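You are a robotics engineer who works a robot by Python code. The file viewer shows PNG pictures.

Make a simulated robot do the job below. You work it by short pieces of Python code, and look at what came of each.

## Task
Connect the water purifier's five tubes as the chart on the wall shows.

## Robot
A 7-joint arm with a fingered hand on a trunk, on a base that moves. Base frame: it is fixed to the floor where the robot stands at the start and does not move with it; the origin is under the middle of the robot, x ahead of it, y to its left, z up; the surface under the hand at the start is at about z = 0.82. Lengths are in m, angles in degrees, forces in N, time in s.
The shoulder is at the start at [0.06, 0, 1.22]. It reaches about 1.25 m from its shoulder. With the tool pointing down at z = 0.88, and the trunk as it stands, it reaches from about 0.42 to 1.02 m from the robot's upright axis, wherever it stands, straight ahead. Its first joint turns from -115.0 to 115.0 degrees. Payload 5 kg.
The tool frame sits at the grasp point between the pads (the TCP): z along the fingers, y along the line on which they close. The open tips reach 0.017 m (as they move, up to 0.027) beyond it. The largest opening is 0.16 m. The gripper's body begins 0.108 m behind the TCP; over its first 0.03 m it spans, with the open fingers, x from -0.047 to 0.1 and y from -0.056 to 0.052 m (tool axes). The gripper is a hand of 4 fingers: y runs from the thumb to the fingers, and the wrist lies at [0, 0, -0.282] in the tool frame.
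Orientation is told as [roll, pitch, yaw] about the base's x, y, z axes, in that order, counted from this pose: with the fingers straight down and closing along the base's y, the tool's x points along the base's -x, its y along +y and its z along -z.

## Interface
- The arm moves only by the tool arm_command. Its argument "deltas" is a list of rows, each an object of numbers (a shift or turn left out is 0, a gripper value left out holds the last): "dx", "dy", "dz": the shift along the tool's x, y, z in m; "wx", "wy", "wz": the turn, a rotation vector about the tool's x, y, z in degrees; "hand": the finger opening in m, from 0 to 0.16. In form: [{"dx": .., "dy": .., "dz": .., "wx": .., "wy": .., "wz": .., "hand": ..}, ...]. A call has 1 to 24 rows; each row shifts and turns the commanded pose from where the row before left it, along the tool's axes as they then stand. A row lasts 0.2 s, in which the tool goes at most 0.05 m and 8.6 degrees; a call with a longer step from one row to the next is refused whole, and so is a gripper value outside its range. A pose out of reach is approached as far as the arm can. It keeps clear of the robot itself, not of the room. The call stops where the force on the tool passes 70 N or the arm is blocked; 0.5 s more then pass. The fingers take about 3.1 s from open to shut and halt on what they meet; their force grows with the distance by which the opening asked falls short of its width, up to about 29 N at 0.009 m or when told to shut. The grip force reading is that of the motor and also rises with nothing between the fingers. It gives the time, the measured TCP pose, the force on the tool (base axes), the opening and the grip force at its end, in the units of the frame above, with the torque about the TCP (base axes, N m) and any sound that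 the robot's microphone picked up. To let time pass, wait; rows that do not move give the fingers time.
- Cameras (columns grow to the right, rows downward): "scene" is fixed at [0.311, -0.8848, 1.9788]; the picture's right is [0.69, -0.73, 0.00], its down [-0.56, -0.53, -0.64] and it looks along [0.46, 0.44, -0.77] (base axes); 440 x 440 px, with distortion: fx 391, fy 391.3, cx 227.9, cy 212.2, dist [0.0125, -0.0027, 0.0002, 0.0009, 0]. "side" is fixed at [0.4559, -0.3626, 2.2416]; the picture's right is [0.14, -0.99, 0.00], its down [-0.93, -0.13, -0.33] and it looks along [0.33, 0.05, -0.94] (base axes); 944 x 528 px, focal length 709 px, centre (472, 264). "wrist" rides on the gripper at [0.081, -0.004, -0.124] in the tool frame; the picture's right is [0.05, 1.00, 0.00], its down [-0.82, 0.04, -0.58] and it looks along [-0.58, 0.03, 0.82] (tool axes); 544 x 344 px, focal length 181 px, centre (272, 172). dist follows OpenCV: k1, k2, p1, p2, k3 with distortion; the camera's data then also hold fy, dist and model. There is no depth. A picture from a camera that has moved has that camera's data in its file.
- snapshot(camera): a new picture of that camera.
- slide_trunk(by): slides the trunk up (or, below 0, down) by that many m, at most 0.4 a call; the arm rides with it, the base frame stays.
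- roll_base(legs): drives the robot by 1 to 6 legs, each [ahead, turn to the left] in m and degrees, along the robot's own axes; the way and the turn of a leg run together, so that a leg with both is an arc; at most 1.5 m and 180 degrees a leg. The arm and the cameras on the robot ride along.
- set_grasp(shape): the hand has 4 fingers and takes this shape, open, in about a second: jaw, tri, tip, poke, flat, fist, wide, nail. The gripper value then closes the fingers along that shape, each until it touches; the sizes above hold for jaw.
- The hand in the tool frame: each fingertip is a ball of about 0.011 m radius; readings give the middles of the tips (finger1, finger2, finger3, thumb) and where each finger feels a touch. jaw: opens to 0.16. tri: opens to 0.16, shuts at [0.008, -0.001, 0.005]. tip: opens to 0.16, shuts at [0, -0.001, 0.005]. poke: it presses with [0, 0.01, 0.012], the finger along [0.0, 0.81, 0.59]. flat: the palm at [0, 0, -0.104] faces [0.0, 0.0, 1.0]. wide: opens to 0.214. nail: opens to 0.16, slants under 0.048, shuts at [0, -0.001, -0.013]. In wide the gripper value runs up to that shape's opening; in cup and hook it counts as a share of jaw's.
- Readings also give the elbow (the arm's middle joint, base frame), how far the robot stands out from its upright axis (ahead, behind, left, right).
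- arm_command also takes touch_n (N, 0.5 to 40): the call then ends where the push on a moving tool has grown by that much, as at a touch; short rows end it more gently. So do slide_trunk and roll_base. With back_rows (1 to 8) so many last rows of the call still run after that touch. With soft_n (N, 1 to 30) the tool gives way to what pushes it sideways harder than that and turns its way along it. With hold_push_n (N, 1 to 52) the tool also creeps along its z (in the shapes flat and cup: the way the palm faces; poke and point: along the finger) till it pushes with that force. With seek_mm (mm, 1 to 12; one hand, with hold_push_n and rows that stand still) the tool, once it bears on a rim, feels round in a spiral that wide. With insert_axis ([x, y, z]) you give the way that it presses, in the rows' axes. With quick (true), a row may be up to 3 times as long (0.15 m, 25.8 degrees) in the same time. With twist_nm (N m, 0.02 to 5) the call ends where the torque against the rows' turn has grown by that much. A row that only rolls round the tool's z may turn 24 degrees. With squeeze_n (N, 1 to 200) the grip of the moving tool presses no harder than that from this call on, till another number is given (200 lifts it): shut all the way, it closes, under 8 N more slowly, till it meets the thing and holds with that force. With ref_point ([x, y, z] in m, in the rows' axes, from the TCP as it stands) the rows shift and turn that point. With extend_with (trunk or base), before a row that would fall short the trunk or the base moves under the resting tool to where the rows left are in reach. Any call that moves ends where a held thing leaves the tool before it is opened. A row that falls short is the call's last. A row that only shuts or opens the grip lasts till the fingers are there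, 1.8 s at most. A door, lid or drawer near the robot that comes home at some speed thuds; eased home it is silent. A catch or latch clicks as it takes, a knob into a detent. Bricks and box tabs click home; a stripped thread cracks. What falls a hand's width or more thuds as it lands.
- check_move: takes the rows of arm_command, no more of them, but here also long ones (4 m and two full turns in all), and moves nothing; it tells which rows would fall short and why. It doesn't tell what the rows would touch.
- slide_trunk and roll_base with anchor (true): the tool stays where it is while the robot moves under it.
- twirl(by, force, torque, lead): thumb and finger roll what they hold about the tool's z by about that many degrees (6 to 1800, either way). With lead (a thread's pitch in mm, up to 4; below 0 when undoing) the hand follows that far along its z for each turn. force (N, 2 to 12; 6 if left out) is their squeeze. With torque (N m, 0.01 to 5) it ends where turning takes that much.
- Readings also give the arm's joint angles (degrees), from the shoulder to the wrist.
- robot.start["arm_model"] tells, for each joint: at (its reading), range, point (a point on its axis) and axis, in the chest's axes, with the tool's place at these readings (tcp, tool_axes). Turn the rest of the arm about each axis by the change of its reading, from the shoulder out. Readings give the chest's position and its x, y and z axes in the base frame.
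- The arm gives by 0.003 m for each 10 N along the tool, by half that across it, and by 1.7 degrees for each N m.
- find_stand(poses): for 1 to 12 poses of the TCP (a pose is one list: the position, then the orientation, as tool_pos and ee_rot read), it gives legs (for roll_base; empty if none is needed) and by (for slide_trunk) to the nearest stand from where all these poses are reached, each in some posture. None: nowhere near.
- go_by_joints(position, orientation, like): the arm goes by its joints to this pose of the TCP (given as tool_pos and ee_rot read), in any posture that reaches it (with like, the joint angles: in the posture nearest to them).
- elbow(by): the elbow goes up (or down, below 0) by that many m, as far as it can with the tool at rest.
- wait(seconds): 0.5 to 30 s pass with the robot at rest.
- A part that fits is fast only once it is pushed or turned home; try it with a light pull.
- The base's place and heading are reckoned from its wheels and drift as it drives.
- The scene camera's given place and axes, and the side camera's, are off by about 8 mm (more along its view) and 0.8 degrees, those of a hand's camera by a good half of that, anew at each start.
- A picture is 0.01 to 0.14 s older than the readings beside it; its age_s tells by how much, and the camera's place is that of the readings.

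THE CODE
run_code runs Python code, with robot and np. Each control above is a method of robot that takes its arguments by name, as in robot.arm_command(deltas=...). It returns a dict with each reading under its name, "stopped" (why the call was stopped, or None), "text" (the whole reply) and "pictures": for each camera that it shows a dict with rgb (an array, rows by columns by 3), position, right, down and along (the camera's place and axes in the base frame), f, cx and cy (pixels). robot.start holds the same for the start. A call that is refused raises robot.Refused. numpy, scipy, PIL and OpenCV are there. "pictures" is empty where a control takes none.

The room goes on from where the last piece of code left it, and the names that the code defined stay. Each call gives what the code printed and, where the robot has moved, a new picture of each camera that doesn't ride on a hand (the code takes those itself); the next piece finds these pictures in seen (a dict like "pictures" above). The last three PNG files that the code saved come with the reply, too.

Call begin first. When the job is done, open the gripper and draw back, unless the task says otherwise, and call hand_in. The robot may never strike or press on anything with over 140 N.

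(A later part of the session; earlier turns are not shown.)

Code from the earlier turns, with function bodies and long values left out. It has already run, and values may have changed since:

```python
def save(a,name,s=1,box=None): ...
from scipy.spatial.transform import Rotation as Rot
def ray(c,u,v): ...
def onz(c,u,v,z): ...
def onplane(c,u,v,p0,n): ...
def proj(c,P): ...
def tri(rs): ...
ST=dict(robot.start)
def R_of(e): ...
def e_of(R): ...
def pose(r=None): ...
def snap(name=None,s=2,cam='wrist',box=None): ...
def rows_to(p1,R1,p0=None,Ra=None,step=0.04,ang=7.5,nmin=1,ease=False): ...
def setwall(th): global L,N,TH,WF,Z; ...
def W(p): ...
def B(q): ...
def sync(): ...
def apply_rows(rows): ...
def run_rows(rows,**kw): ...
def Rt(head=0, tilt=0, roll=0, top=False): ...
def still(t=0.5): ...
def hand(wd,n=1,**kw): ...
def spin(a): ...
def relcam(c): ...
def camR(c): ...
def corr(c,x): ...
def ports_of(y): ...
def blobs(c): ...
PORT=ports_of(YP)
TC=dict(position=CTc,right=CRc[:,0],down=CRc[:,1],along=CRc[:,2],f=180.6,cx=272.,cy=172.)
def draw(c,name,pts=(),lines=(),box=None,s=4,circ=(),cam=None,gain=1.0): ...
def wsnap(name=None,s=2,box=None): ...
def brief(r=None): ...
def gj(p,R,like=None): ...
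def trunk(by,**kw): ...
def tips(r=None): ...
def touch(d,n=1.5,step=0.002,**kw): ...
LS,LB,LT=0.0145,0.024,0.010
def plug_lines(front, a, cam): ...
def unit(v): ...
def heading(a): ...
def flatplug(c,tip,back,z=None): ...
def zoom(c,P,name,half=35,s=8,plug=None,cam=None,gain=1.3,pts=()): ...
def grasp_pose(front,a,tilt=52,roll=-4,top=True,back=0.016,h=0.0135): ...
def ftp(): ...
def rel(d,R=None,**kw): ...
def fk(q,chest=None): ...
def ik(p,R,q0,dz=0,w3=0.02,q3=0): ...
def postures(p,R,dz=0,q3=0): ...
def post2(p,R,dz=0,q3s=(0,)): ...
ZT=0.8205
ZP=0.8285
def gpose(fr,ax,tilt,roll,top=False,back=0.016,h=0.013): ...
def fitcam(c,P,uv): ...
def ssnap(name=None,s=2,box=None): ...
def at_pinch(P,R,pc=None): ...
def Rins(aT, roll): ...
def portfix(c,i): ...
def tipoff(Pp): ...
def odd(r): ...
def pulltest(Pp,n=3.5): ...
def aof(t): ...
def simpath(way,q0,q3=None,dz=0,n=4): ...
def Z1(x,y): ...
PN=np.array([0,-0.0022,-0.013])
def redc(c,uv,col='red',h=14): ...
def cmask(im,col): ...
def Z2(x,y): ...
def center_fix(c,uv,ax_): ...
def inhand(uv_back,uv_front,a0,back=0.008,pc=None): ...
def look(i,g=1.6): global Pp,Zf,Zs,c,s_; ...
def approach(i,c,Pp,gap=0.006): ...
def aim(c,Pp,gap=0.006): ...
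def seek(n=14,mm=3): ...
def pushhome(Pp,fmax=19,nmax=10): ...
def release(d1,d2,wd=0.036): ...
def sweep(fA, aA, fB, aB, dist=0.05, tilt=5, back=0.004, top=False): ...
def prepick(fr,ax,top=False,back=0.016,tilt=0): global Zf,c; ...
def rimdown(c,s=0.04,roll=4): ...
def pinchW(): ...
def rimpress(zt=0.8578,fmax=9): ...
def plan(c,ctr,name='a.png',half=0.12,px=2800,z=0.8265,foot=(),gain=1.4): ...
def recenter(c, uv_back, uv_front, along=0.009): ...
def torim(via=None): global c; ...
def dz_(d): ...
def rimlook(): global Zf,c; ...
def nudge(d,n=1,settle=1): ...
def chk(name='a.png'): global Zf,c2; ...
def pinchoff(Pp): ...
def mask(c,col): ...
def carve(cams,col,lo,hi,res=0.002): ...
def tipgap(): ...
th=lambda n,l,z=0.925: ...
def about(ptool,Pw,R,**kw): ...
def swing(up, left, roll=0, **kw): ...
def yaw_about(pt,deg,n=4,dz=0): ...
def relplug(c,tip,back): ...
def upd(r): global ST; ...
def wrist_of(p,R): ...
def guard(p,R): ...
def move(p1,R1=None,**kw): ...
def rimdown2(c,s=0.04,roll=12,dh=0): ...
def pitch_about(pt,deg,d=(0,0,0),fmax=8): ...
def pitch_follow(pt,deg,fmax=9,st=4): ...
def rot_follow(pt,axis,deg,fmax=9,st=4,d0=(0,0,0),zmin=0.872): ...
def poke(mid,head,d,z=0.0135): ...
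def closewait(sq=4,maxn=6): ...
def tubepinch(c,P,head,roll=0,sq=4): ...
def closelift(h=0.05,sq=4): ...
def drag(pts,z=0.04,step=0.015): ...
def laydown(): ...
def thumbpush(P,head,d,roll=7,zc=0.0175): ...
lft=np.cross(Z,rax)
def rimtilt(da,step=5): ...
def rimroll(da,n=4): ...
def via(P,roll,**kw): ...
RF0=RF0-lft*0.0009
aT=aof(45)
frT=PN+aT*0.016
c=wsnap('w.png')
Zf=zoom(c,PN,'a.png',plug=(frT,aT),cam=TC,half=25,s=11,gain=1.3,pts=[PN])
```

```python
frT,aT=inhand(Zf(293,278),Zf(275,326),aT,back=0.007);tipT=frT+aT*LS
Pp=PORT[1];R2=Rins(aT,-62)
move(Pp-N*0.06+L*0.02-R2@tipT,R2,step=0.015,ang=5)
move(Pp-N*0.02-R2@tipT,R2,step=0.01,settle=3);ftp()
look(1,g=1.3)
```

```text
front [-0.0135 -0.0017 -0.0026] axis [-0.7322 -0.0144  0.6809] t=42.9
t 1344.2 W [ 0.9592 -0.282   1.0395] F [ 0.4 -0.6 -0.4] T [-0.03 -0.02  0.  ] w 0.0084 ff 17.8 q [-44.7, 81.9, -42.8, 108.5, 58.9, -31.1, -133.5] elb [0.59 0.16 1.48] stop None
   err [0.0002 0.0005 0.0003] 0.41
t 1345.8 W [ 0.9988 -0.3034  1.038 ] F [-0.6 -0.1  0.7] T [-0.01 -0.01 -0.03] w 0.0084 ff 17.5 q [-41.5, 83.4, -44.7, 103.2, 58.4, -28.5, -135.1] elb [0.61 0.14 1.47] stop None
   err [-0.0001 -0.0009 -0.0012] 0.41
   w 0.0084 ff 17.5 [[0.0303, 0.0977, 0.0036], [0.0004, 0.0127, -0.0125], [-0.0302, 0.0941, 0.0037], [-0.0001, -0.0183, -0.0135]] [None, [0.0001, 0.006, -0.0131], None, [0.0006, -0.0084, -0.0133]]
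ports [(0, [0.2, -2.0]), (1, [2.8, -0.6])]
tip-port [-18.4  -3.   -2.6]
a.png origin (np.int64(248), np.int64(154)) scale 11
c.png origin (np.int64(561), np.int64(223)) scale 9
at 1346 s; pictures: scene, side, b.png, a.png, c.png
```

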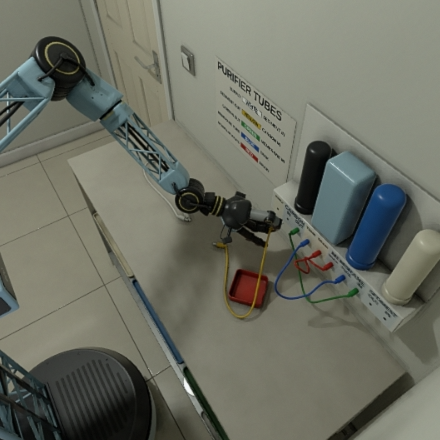

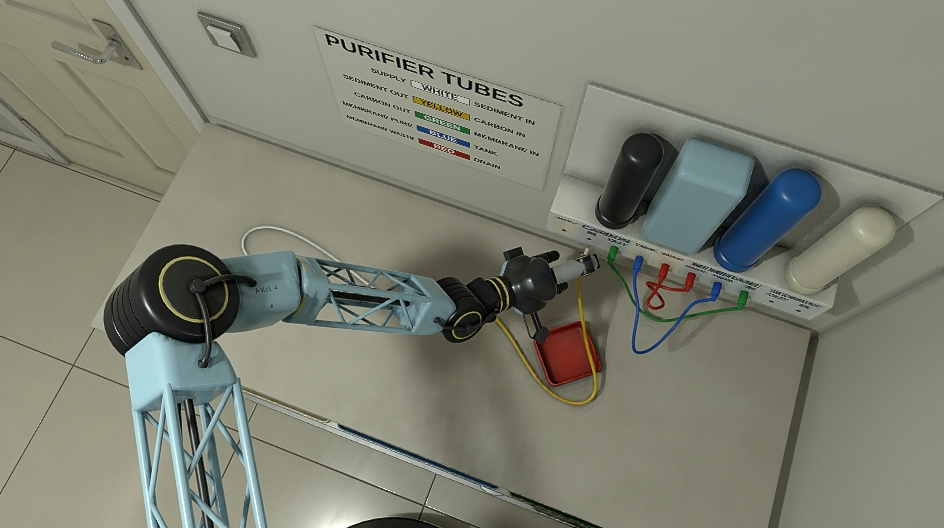

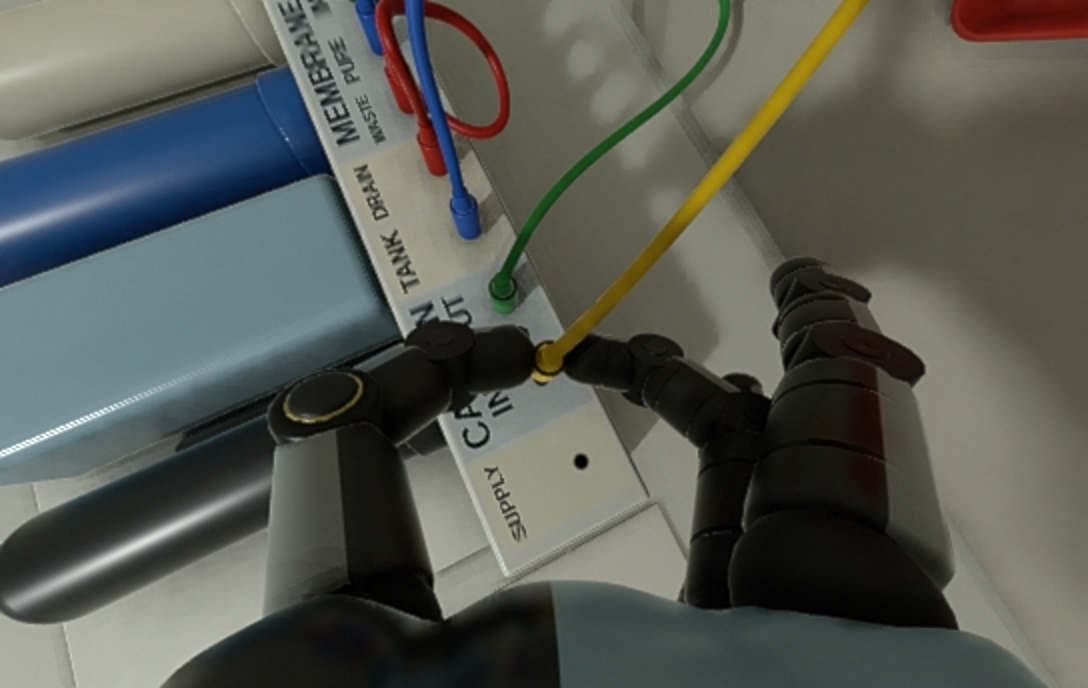

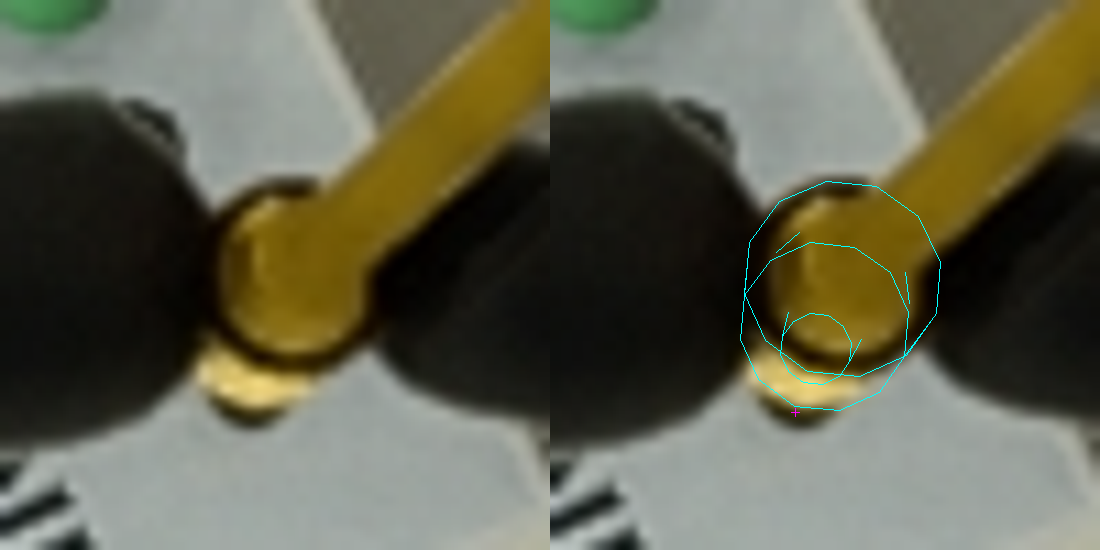

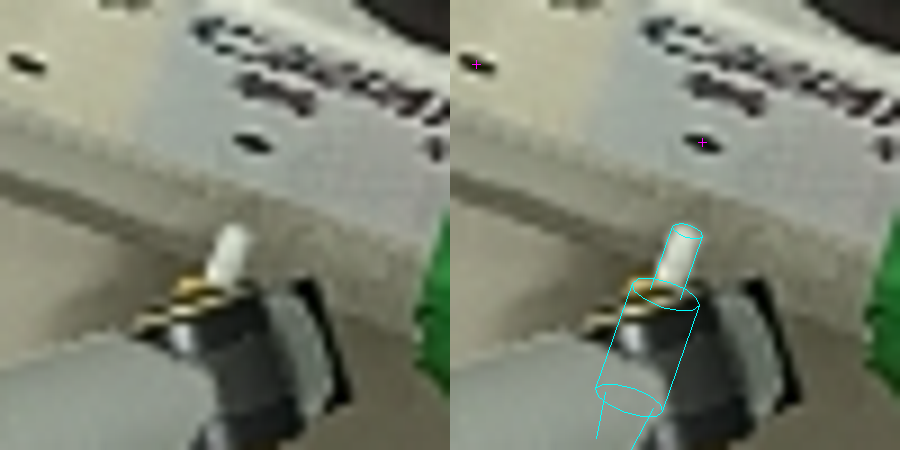

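```python
Pa=onplane(c,*Zf(250,391),PORT[1],N);print(W(Pa-PORT[1])*1000)
def portfix(c,i):
    b=blobs(c);pp=proj(c,PORT);out=[]
    for k in range(10):
        if k==i: continue
        d=np.linalg.norm(b[:,:2]-pp[k],axis=1);j=d.argmin()
        if d[j]<4: out.append((k,W(onplane(c,*b[j,:2],PORT[k],N)-PORT[k])))
    print('ports',[(k,(o[1:]*1000).round(1).tolist()) for k,o in out])
    if not out: return PORT[i]
    wts=np.array([1/(0.5+abs(k-i))**2 for k,o in out]);return PORT[i]+B(sum(w_*o for w_,(k,o) in zip(wts,out))/wts.sum())
Pp=(Pa+portfix(c,1))/2
aim(c,Pp,0.005);still(0.5);look(1,g=1.3)
```

```text
[-0.      0.8175 -1.9545]
ports [(0, [0.2, -2.0])]
before [-7.   1.9  1.5]
ports [(0, [1.3, -0.1])]
tip-port [-6.4  1.   0. ]
a.png origin (np.int64(248), np.int64(154)) scale 11
c.png origin (np.int64(562), np.int64(216)) scale 9
at 1347 s; pictures: scene, side, b.png, a.png, c.png
```

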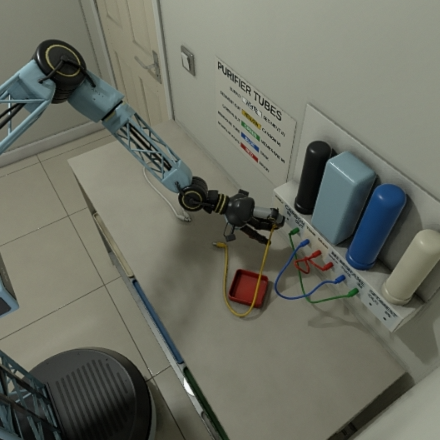

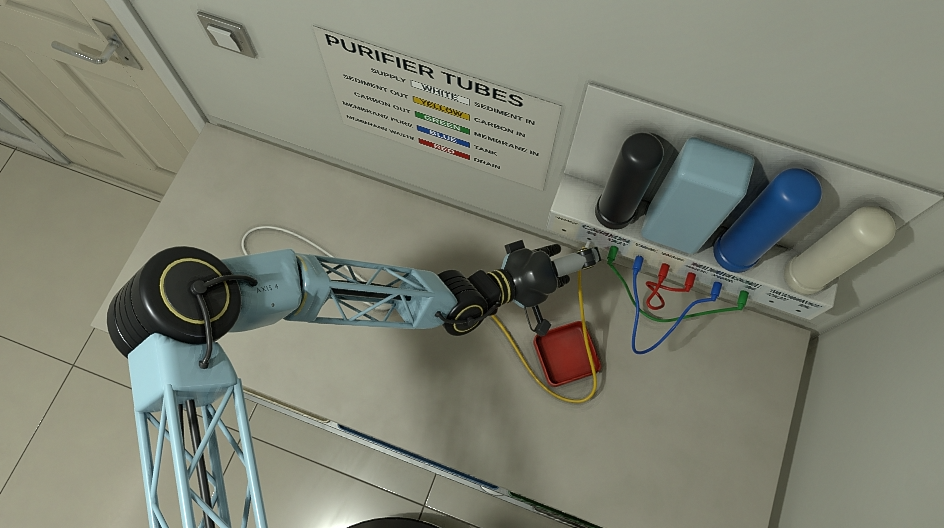

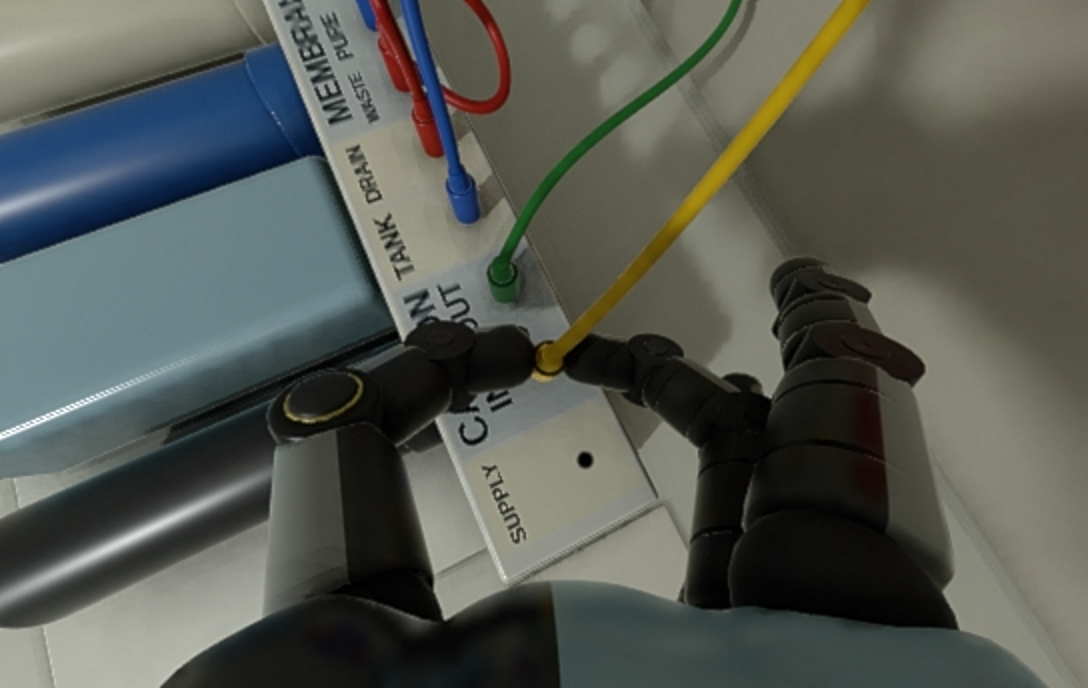

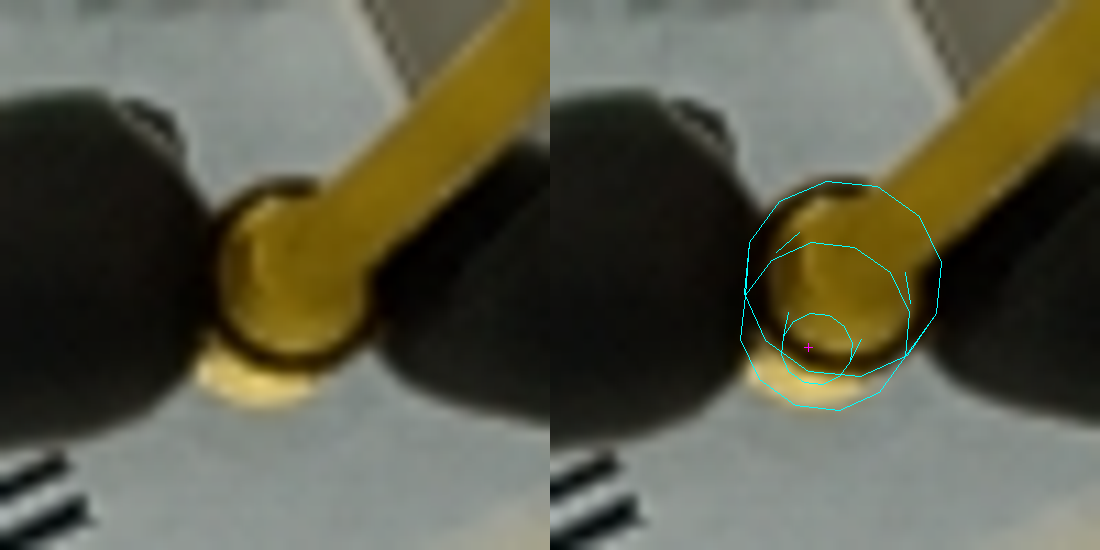

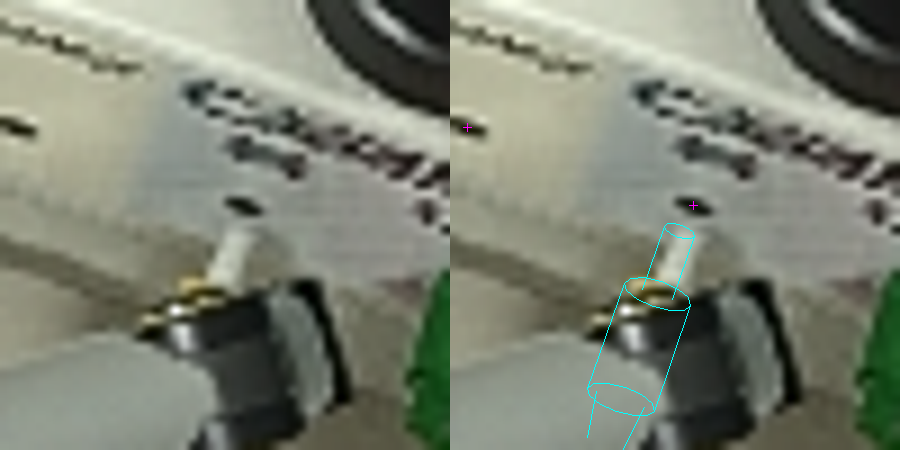

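```python
run_rows([{}],squeeze_n=14)
r=touch(N*0.014,3.5,step=0.001);brief();print(tipoff(Pp),pinchoff(Pp))
chk();s=ssnap();Zs=zoom(s,PORT[1],'c.png',half=25,s=9,pts=PORT)
```

```text
t 1350.6 W [ 1.0202 -0.3009  1.0376] F [-1.   0.6 -0.4] T [0.02 0.   0.03] w 0.0088 ff 14.4 q [-41.1, 84.6, -45.6, 99.9, 61.5, -27.0, -138.1] elb [0.61 0.13 1.46] stop stopped in row 10: the force on the tool changed by as much as was asked; the commanded pose now lies on the row's line, as far along as the tool got
[ 1.2  0.4 -1.5] [-30.3  -1.4  -1.6]
a.png origin (np.int64(248), np.int64(154)) scale 11
c.png origin (np.int64(564), np.int64(214)) scale 9
at 1351 s; pictures: scene, side, a.png, c.png
```

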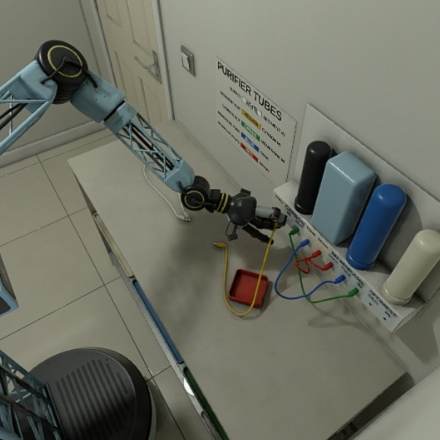

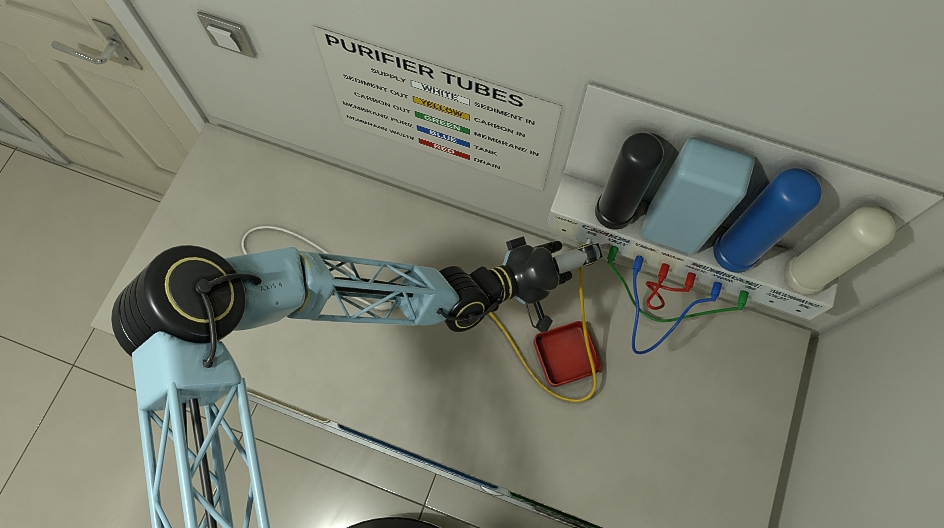

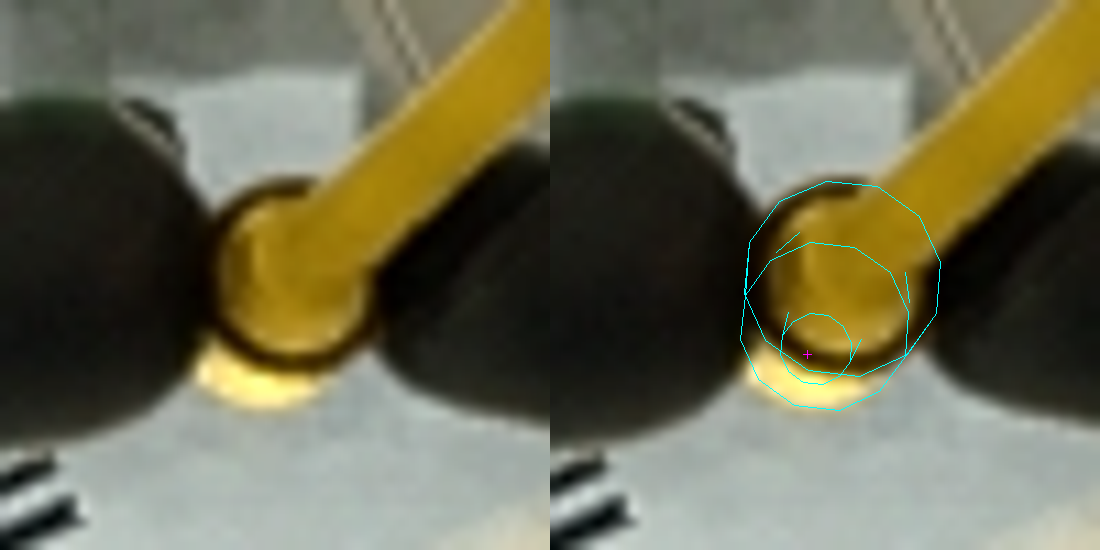

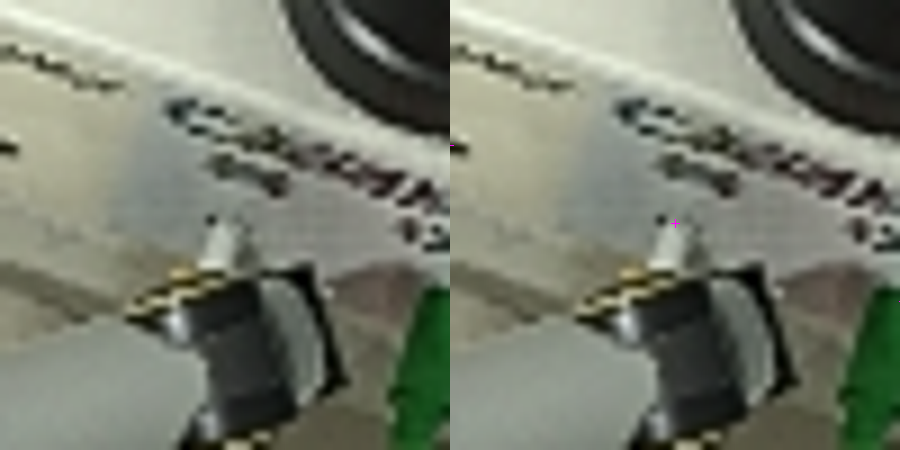

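```python
nudge(-N*0.0008+L*0.0007+Z*0.001,1,2);print(tipoff(Pp),W(ST['wrist_force']).round(1))
r=touch(N*0.008,3.5,step=0.001);brief();print(tipoff(Pp),pinchoff(Pp))
chk();s=ssnap();Zs=zoom(s,PORT[1],'c.png',half=25,s=9,pts=PORT)
```

```text
[-0.7  0.3  0.9] [ 0.5  1.  -0.2]
t 1352.4 W [ 1.0192 -0.3011  1.039 ] F [-1.   0.3 -1.8] T [ 0.01 -0.03  0.01] w 0.0088 ff 14.0 q [-41.2, 84.6, -45.7, 99.9, 61.6, -26.9, -138.2] elb [0.61 0.13 1.46] stop stopped in row 3: the force on the tool changed by as much as was asked; the commanded pose now lies on the row's line, as far along as the tool got
[ 0.2  0.2 -0.1] [-31.3  -1.5  -0.2]
a.png origin (np.int64(248), np.int64(154)) scale 11
c.png origin (np.int64(564), np.int64(214)) scale 9
at 1352 s; pictures: scene, side, a.png, c.png
```

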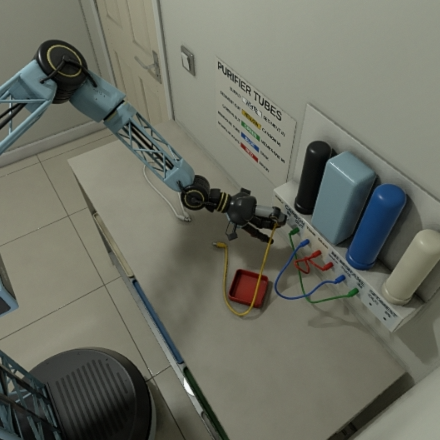

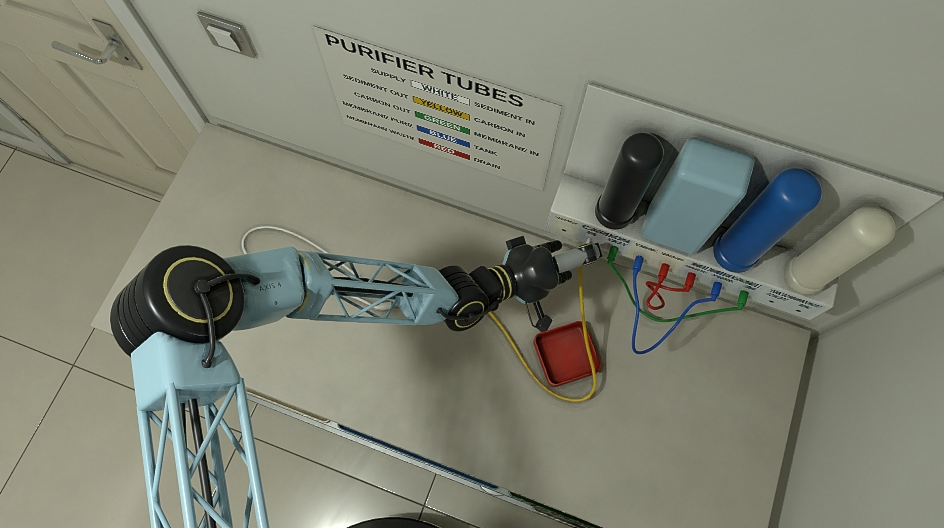

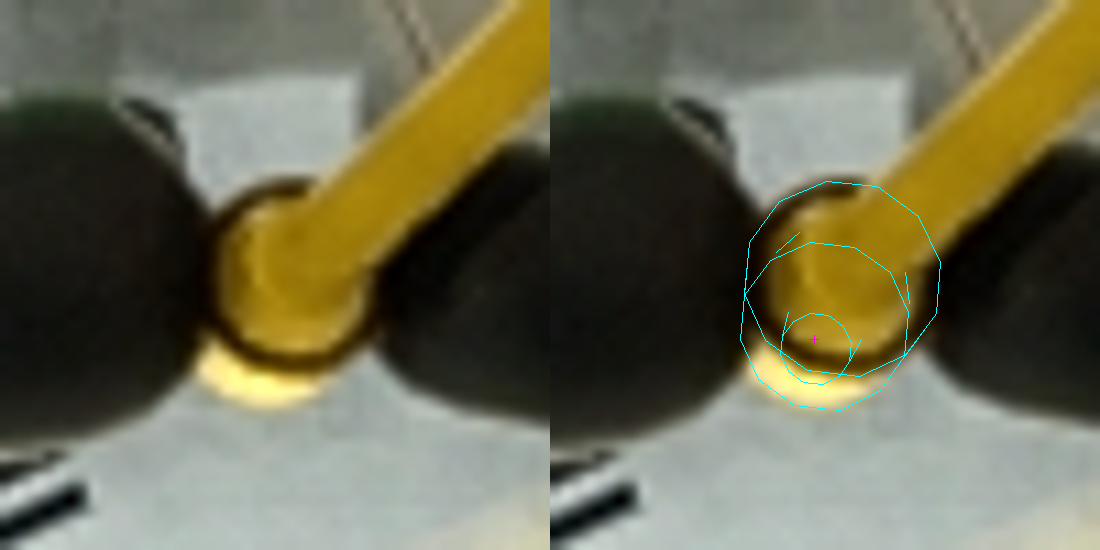

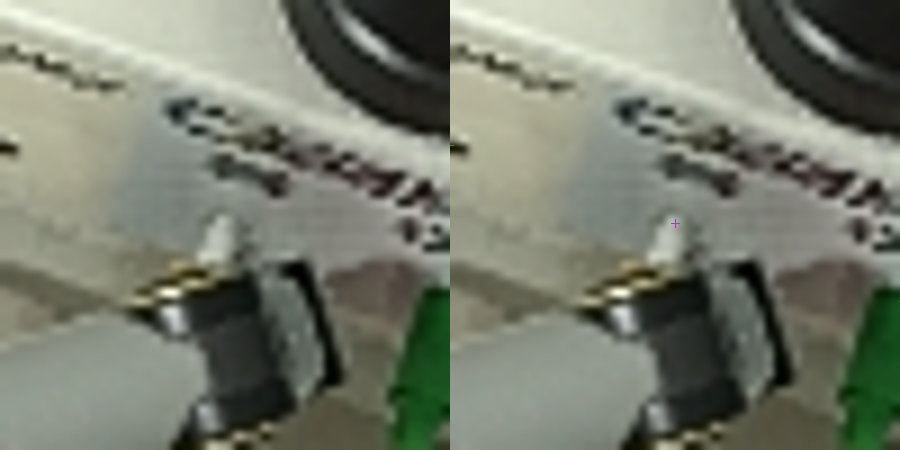

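```python
sn=pushhome(Pp,fmax=7,nmax=4);print(sn,pinchoff(Pp));chk();s=ssnap();Zs=zoom(s,PORT[1],'c.png',half=25,s=9,pts=PORT)
```

```text
push F [-2.1  1.3 -1.7] [ 3.   0.7 -0.6] w 0.0087 13.4 []
   push F [-1.7  0.9 -1.9] [ 3.3  0.6 -0.8] w 0.0087 14.0 []
   push F [-3.8  0.  -1.8] [5.5 0.8 0.4] w 0.0087 14.0 []
   push F [-3.5  0.7 -1.8] [7.4 0.8 0.7] w 0.0087 13.7 []
   w 0.0087 ff 13.7 [[0.03, 0.0949, 0.0054], [0.0004, 0.0127, -0.0125], [-0.0302, 0.0941, 0.0037], [0.0, -0.0176, -0.0137]] [None, [-0.0002, 0.0054, -0.0131], None, [-0.0004, -0.0091, -0.0143]]
False [-24.1  -1.    0.7]
a.png origin (np.int64(248), np.int64(154)) scale 11
c.png origin (np.int64(564), np.int64(214)) scale 9
at 1355 s; pictures: scene, side, a.png, c.png
```

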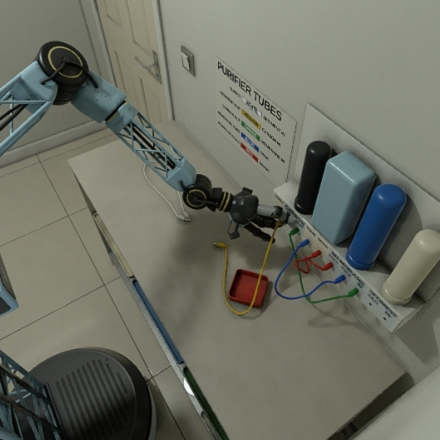

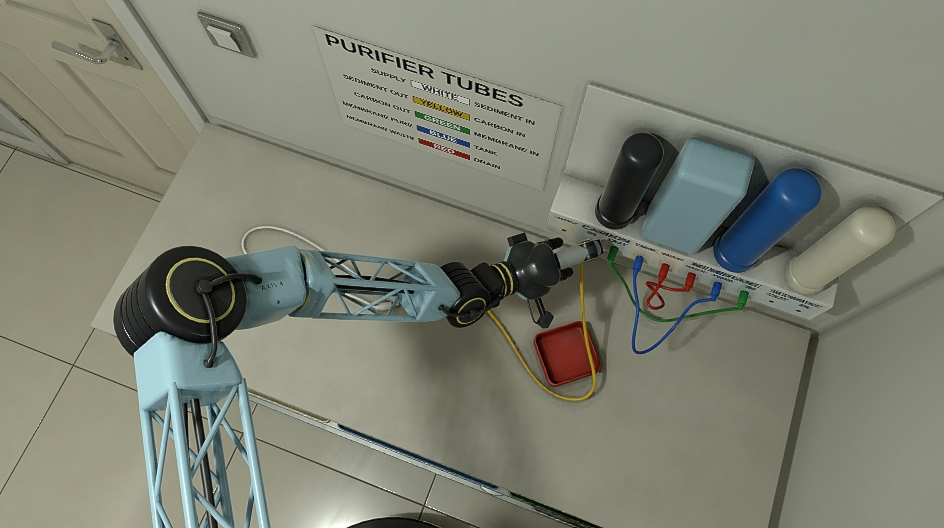

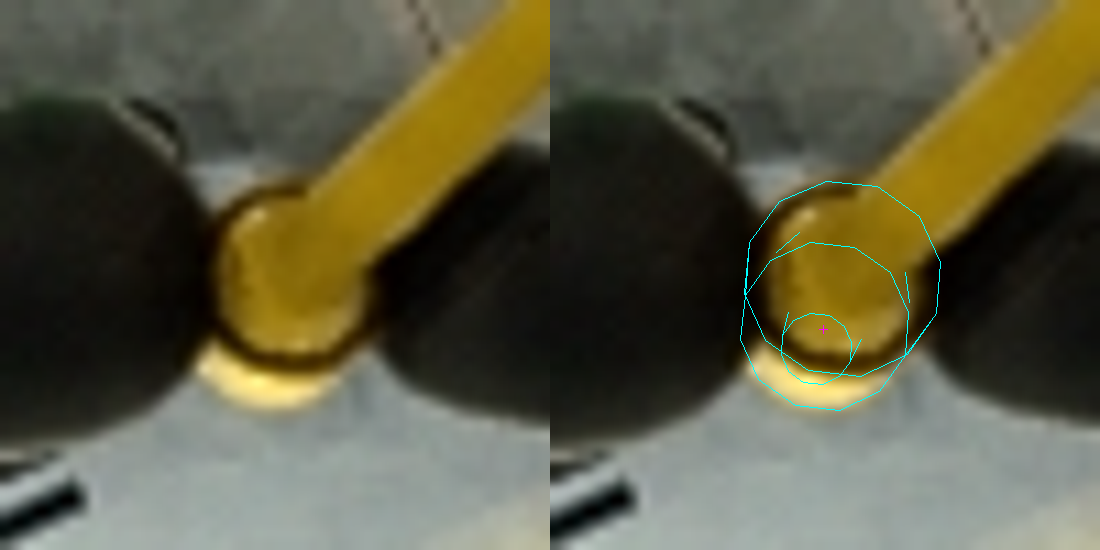

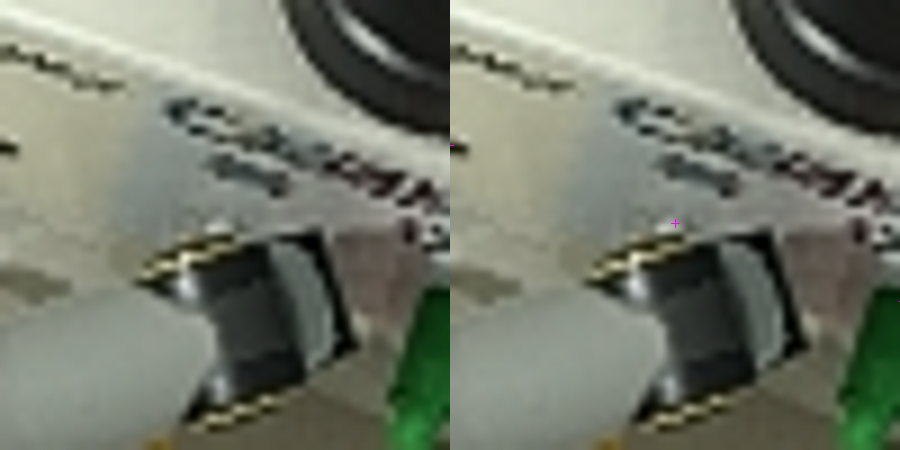

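```python
nudge(-Z*0.0005,1,0)
sn=pushhome(Pp,fmax=19,nmax=10);print(sn,pinchoff(Pp));chk()
if sn:
    pulltest(Pp)
    release(B((-0.012,0.05,0.018)),B((-0.07,0.08,0.04)))
    c=wsnap('w.png');s=ssnap();f=plan(s,(0.88,-0.22),'b.png',half=0.22,px=2000,gain=1.3)
```

```text
push F [-4.1  1.3 -1.4] [ 8.4  1.6 -0.2] w 0.0088 13.5 []
   push F [-7.8 -0.5 -1.3] [ 9.4  0.1 -0.1] w 0.0096 13.9 []
   push F [-11.4  -0.   -0.8] [11.6  0.4 -1.1] w 0.01 14.4 []
   push F [-14.3  -0.6  -0.9] [12.7  0.3 -1.2] w 0.0104 13.6 []
   !! heard: snap
   push F [-11.   -1.5  -2.4] [15.3  0.2  0. ] w 0.0103 14.0 ['heard: snap']
   push F [-13.4   0.1  -1.9] [16.4  0.3 -0.1] w 0.0103 14.1 []
   push F [-17.5  -2.6  -1.8] [16.7  0.4 -0.2] w 0.0104 14.4 []
   w 0.0104 ff 14.4 [[0.03, 0.0949, 0.0054], [-0.0002, 0.0137, -0.0131], [-0.0302, 0.0941, 0.0037], [-0.0001, -0.018, -0.0153]] [None, [-0.0003, 0.0065, -0.0132], None, [-0.0003, -0.0089, -0.0145]]
True [-14.8  -1.4  -0.2]
a.png origin (np.int64(248), np.int64(154)) scale 11
   pull F -9.5 [16.2  0.6 -0. ]
   pull F -2.2 [15.3 -0.4 -0.8]
   pull F 2.1 [14.7 -0.3 -1.4]
   pull F 3.9 [14.2  0.1 -0.8]
   w 0.0357 ff 0.1 [[0.0301, 0.1254, -0.0156], [-0.0004, 0.028, -0.0122], [-0.0292, 0.1219, -0.013], [0.0, -0.0305, -0.014]] None
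t 1368.8 W [ 1.0216 -0.2521  1.0577] F [0.4 1.1 1. ] T [0.02 0.02 0.03] w 0.0356 ff 0.0 q [-46.4, 83.2, -47.7, 100.5, 70.3, -23.5, -145.2] elb [0.59 0.17 1.47] stop None
t 1374.1 W [ 0.9517 -0.1732  1.0972] F [ 0.  -0.6  0.7] T [-0.    0.01  0.  ] w 0.0356 ff 0.1 q [-58.0, 77.8, -47.7, 110.5, 79.4, -23.7, -150.8] elb [0.51 0.23 1.51] stop None
at 1374 s; pictures: scene, side, a.png, w.png, b.png
```

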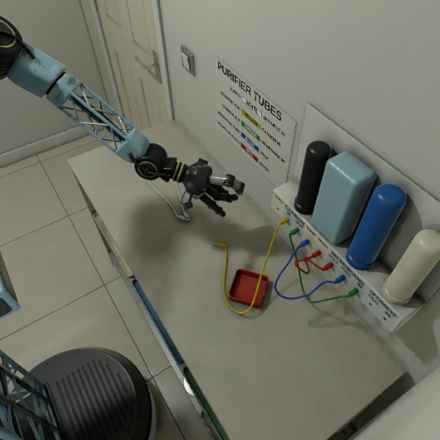

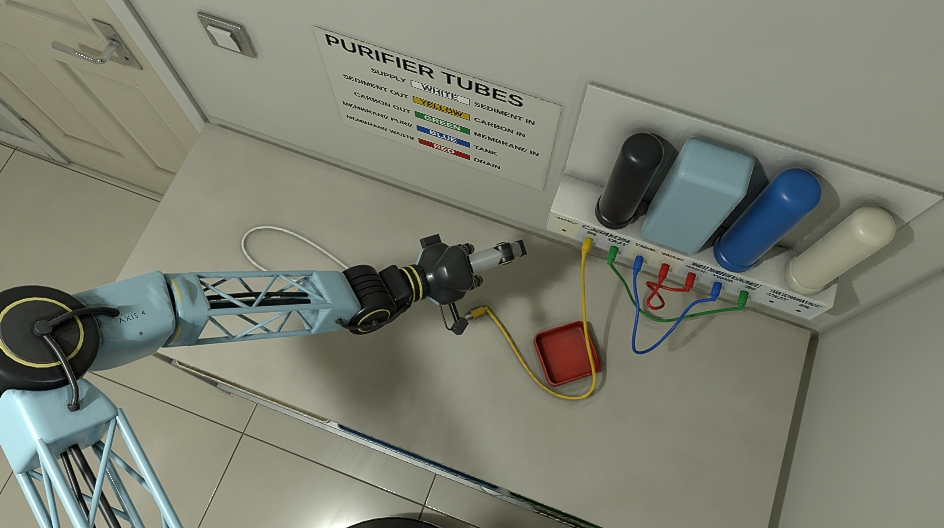

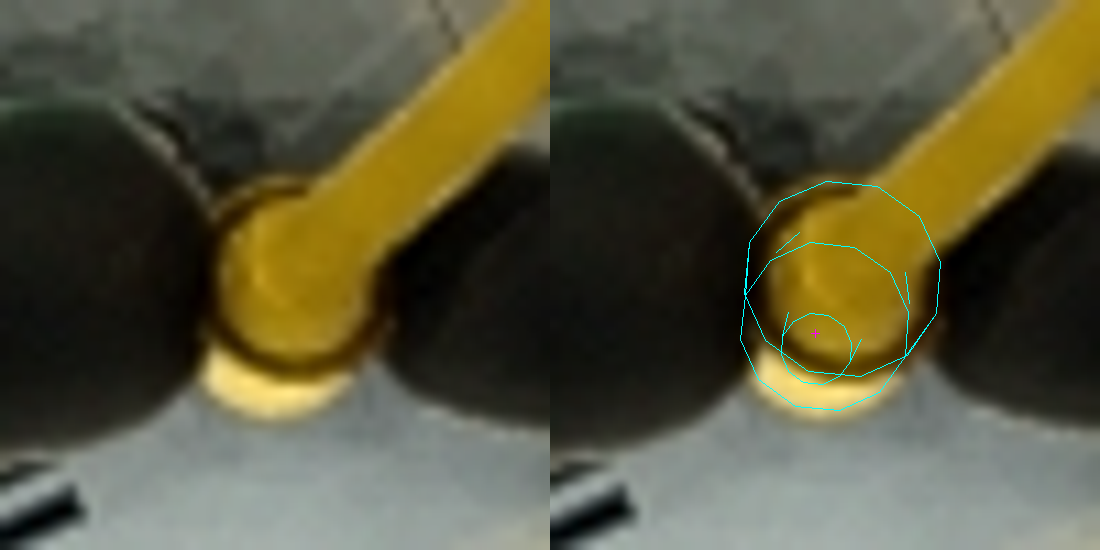

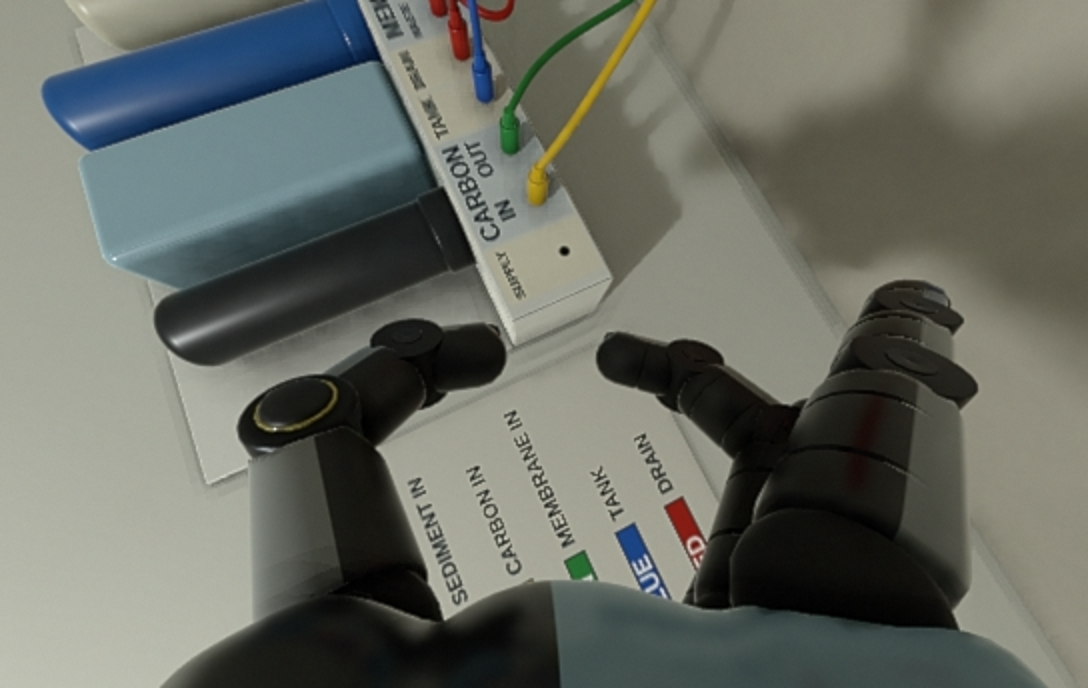

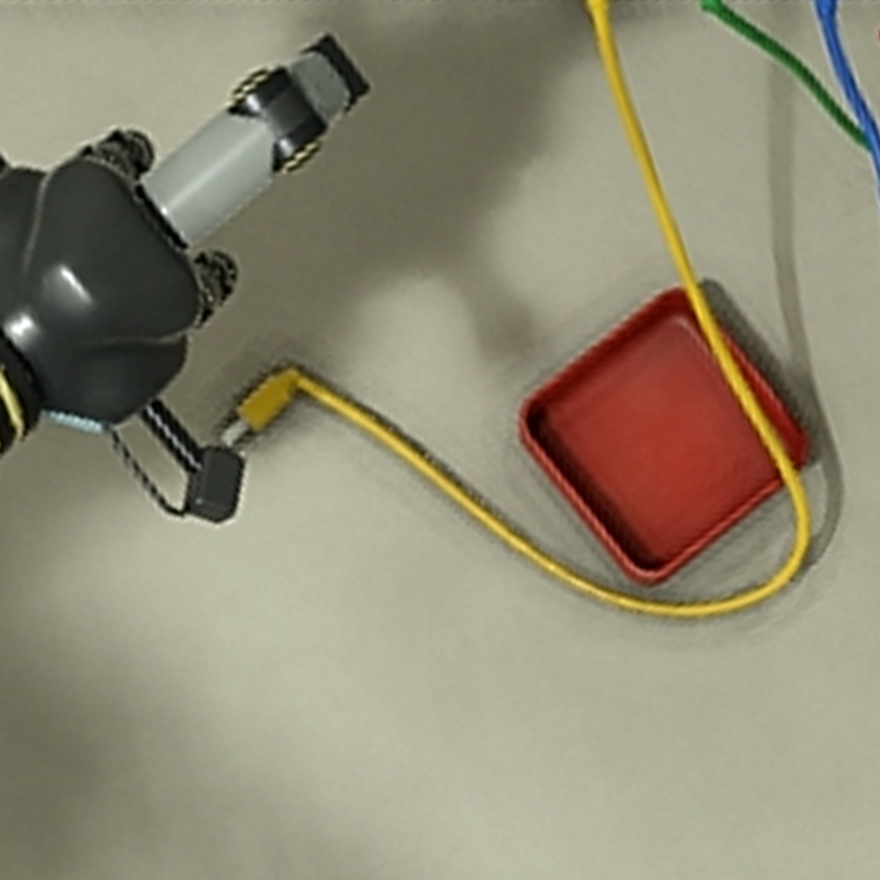

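```python
hand(0.028,0)
R=Rt(0,30,-20);move(at_pinch(B((0.84,-0.10,1.08)),R),R,step=0.03,quiet=True);brief()
def safegj(p,R,qg,q3=-30,nmax=0.97,zmin=0.93):
    q0=np.array(ST['joint angles']);q1,e,_=ik(p,R,np.array(qg,float),w3=0.5,q3=q3);print(q1.round(0),e)
    ft=np.array(ST['fingertips']+[[0.09,0,-0.124]]);ok=e<0.1
    for a in np.linspace(0,1,7):
        pp,RR,PP=fk(q0+(q1-q0)*a);T=W(pp+ft@RR.T);print('  ',W(pp).round(3),T[:,2].min().round(3),T[:,0].max().round(3))
        ok&=T[:,2].min()>zmin and T[:,0].max()<nmax
    if ok: gj(p,R,like=q1)
    return ok
R=Rt(132,0,0)
if safegj(at_pinch(B((0.80,-0.08,1.03)),R),R,[-34,57,-31,112,-118,-29,-88]):
    move(at_pinch(B((0.895,-0.128,ZT+0.065)),R),R,step=0.025,settle=3)
    c=wsnap('w.png');f=plan(c,(0.88,-0.18),'a.png',half=0.13,px=3000,z=ZP,gain=1.2)
```

```text
t 1377.3 W [ 0.8459 -0.1017  1.0685] F [ 0.8 -0.1 -0.2] T [ 0.   -0.02  0.  ] w 0.0276 ff 0.2 q [-35.4, 49.5, -20.4, 123.8, 46.5, -18.4, -118.2] elb [0.56 0.05 1.73] stop None
[ -33.   55.  -30.  113. -121.  -29.  -82.] 4.495608056450213e-14
   [ 0.847 -0.102  1.069] 1.024 0.866
   [ 0.884 -0.075  1.071] 1.018 0.884
   [ 0.899 -0.043  1.065] 1.01 0.908
   [ 0.893 -0.018  1.053] 1.003 0.908
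   [ 0.867 -0.012  1.037] 1.001 0.887
   [ 0.831 -0.032  1.022] 1.009 0.853
   [ 0.798 -0.081  1.017] 1.029 0.859
t 1384.0 W [ 0.7979 -0.0814  1.0164] F [ 1.   0.2 -0.4] T [-0.02 -0.01 -0.02] w 0.0276 ff 0.1 q [-33.0, 55.1, -29.6, 112.9, -121.4, -28.4, -82.5] elb [0.59 0.05 1.7 ] stop None
t 1386.9 W [ 0.8926 -0.1283  0.8711] F [ 0.4 -1.1  0.1] T [ 0.   -0.02 -0.01] w 0.0276 ff 0.1 q [-23.7, 73.9, -27.3, 91.3, -120.1, -30.7, -82.7] elb [0.67 0.01 1.54] stop None
   err [-0.0008  0.0012 -0.0014] 0.24
at 1387 s; pictures: scene, side, w.png, a.png
```

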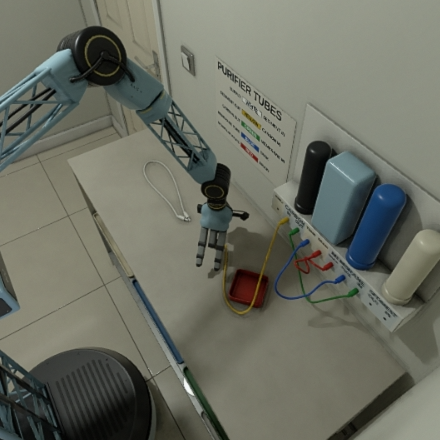

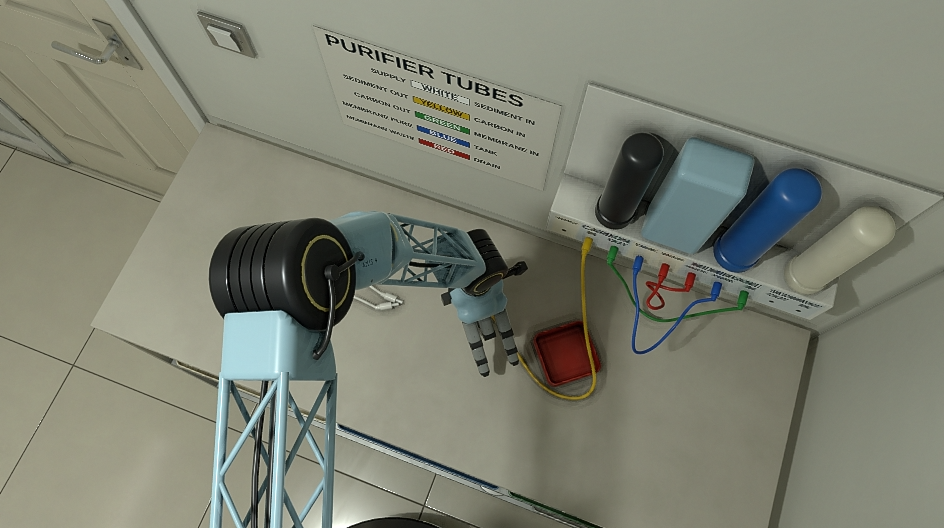

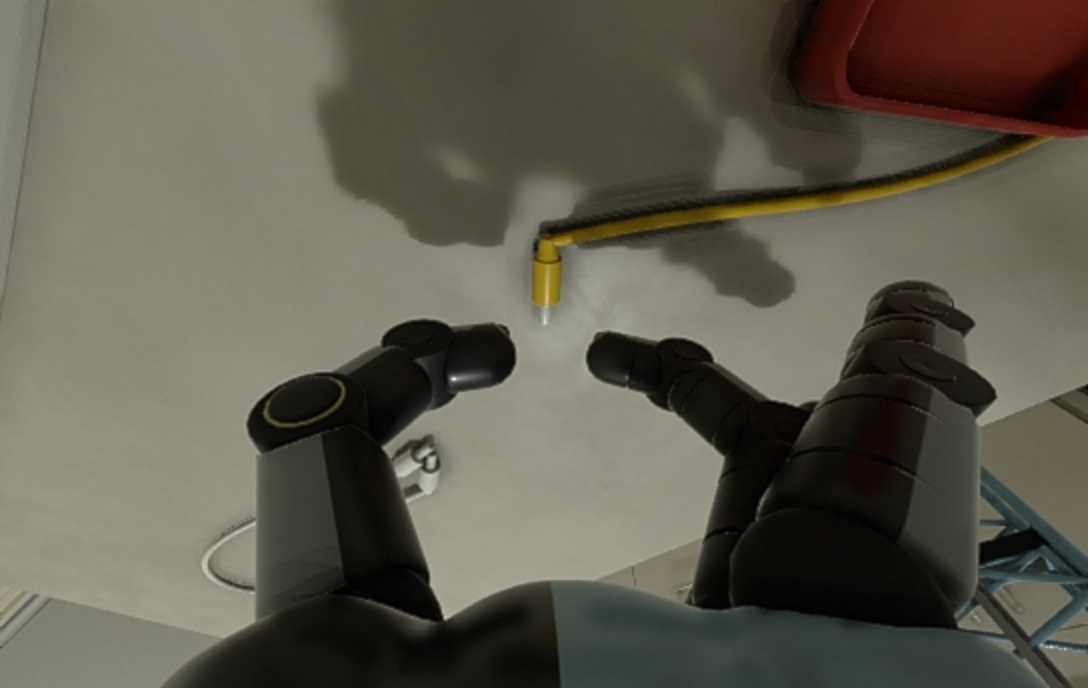

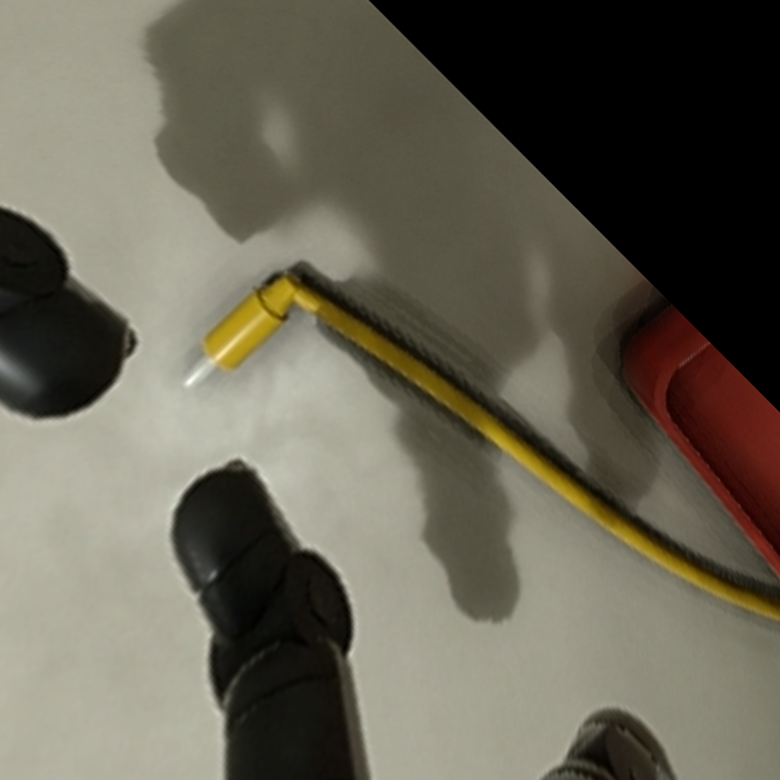

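```python
T_,K_=f(186,386),f(272,302);ax=unit(T_-K_);fr=(T_+K_)/2+ax*((LS+LB)/2-LS);print(W(fr),heading(ax),np.linalg.norm(T_-K_))
g=fr-ax*0.016;ax2=Rot.from_rotvec(Z*np.radians(-4)).apply(ax)
prepick(g+ax2*0.016,ax2,back=0.016);brief();ftp()
```

```text
[ 0.892  -0.1229  0.8285] 134.3259631020155 0.04007215713906328
True [0.834  0.8311 0.8334 0.8328] [None, [0.0014, 0.018, -0.0003], None, None]
a.png origin (np.int64(245), np.int64(155)) scale 10
t 1391.1 W [ 0.9027 -0.1357  0.8188] F [-0.8 -0.1  0.6] T [-0.02  0.03 -0.01] w 0.0276 ff 0.0 q [-22.2, 79.9, -26.9, 85.4, -118.9, -30.6, -80.7] elb [ 0.69 -0.    1.49] stop stopped in row 14: the force on the tool changed by as much as was asked; the commanded pose now lies on the row's line, as far along as the tool got
   w 0.0276 ff 0.0 [[0.0302, 0.125, -0.015], [-0.0005, 0.0244, -0.0123], [-0.0309, 0.1234, -0.0144], [0.0, -0.0271, -0.014]] [None, [0.0014, 0.018, -0.0003], None, None]
at 1391 s; pictures: scene, side, a.png
```

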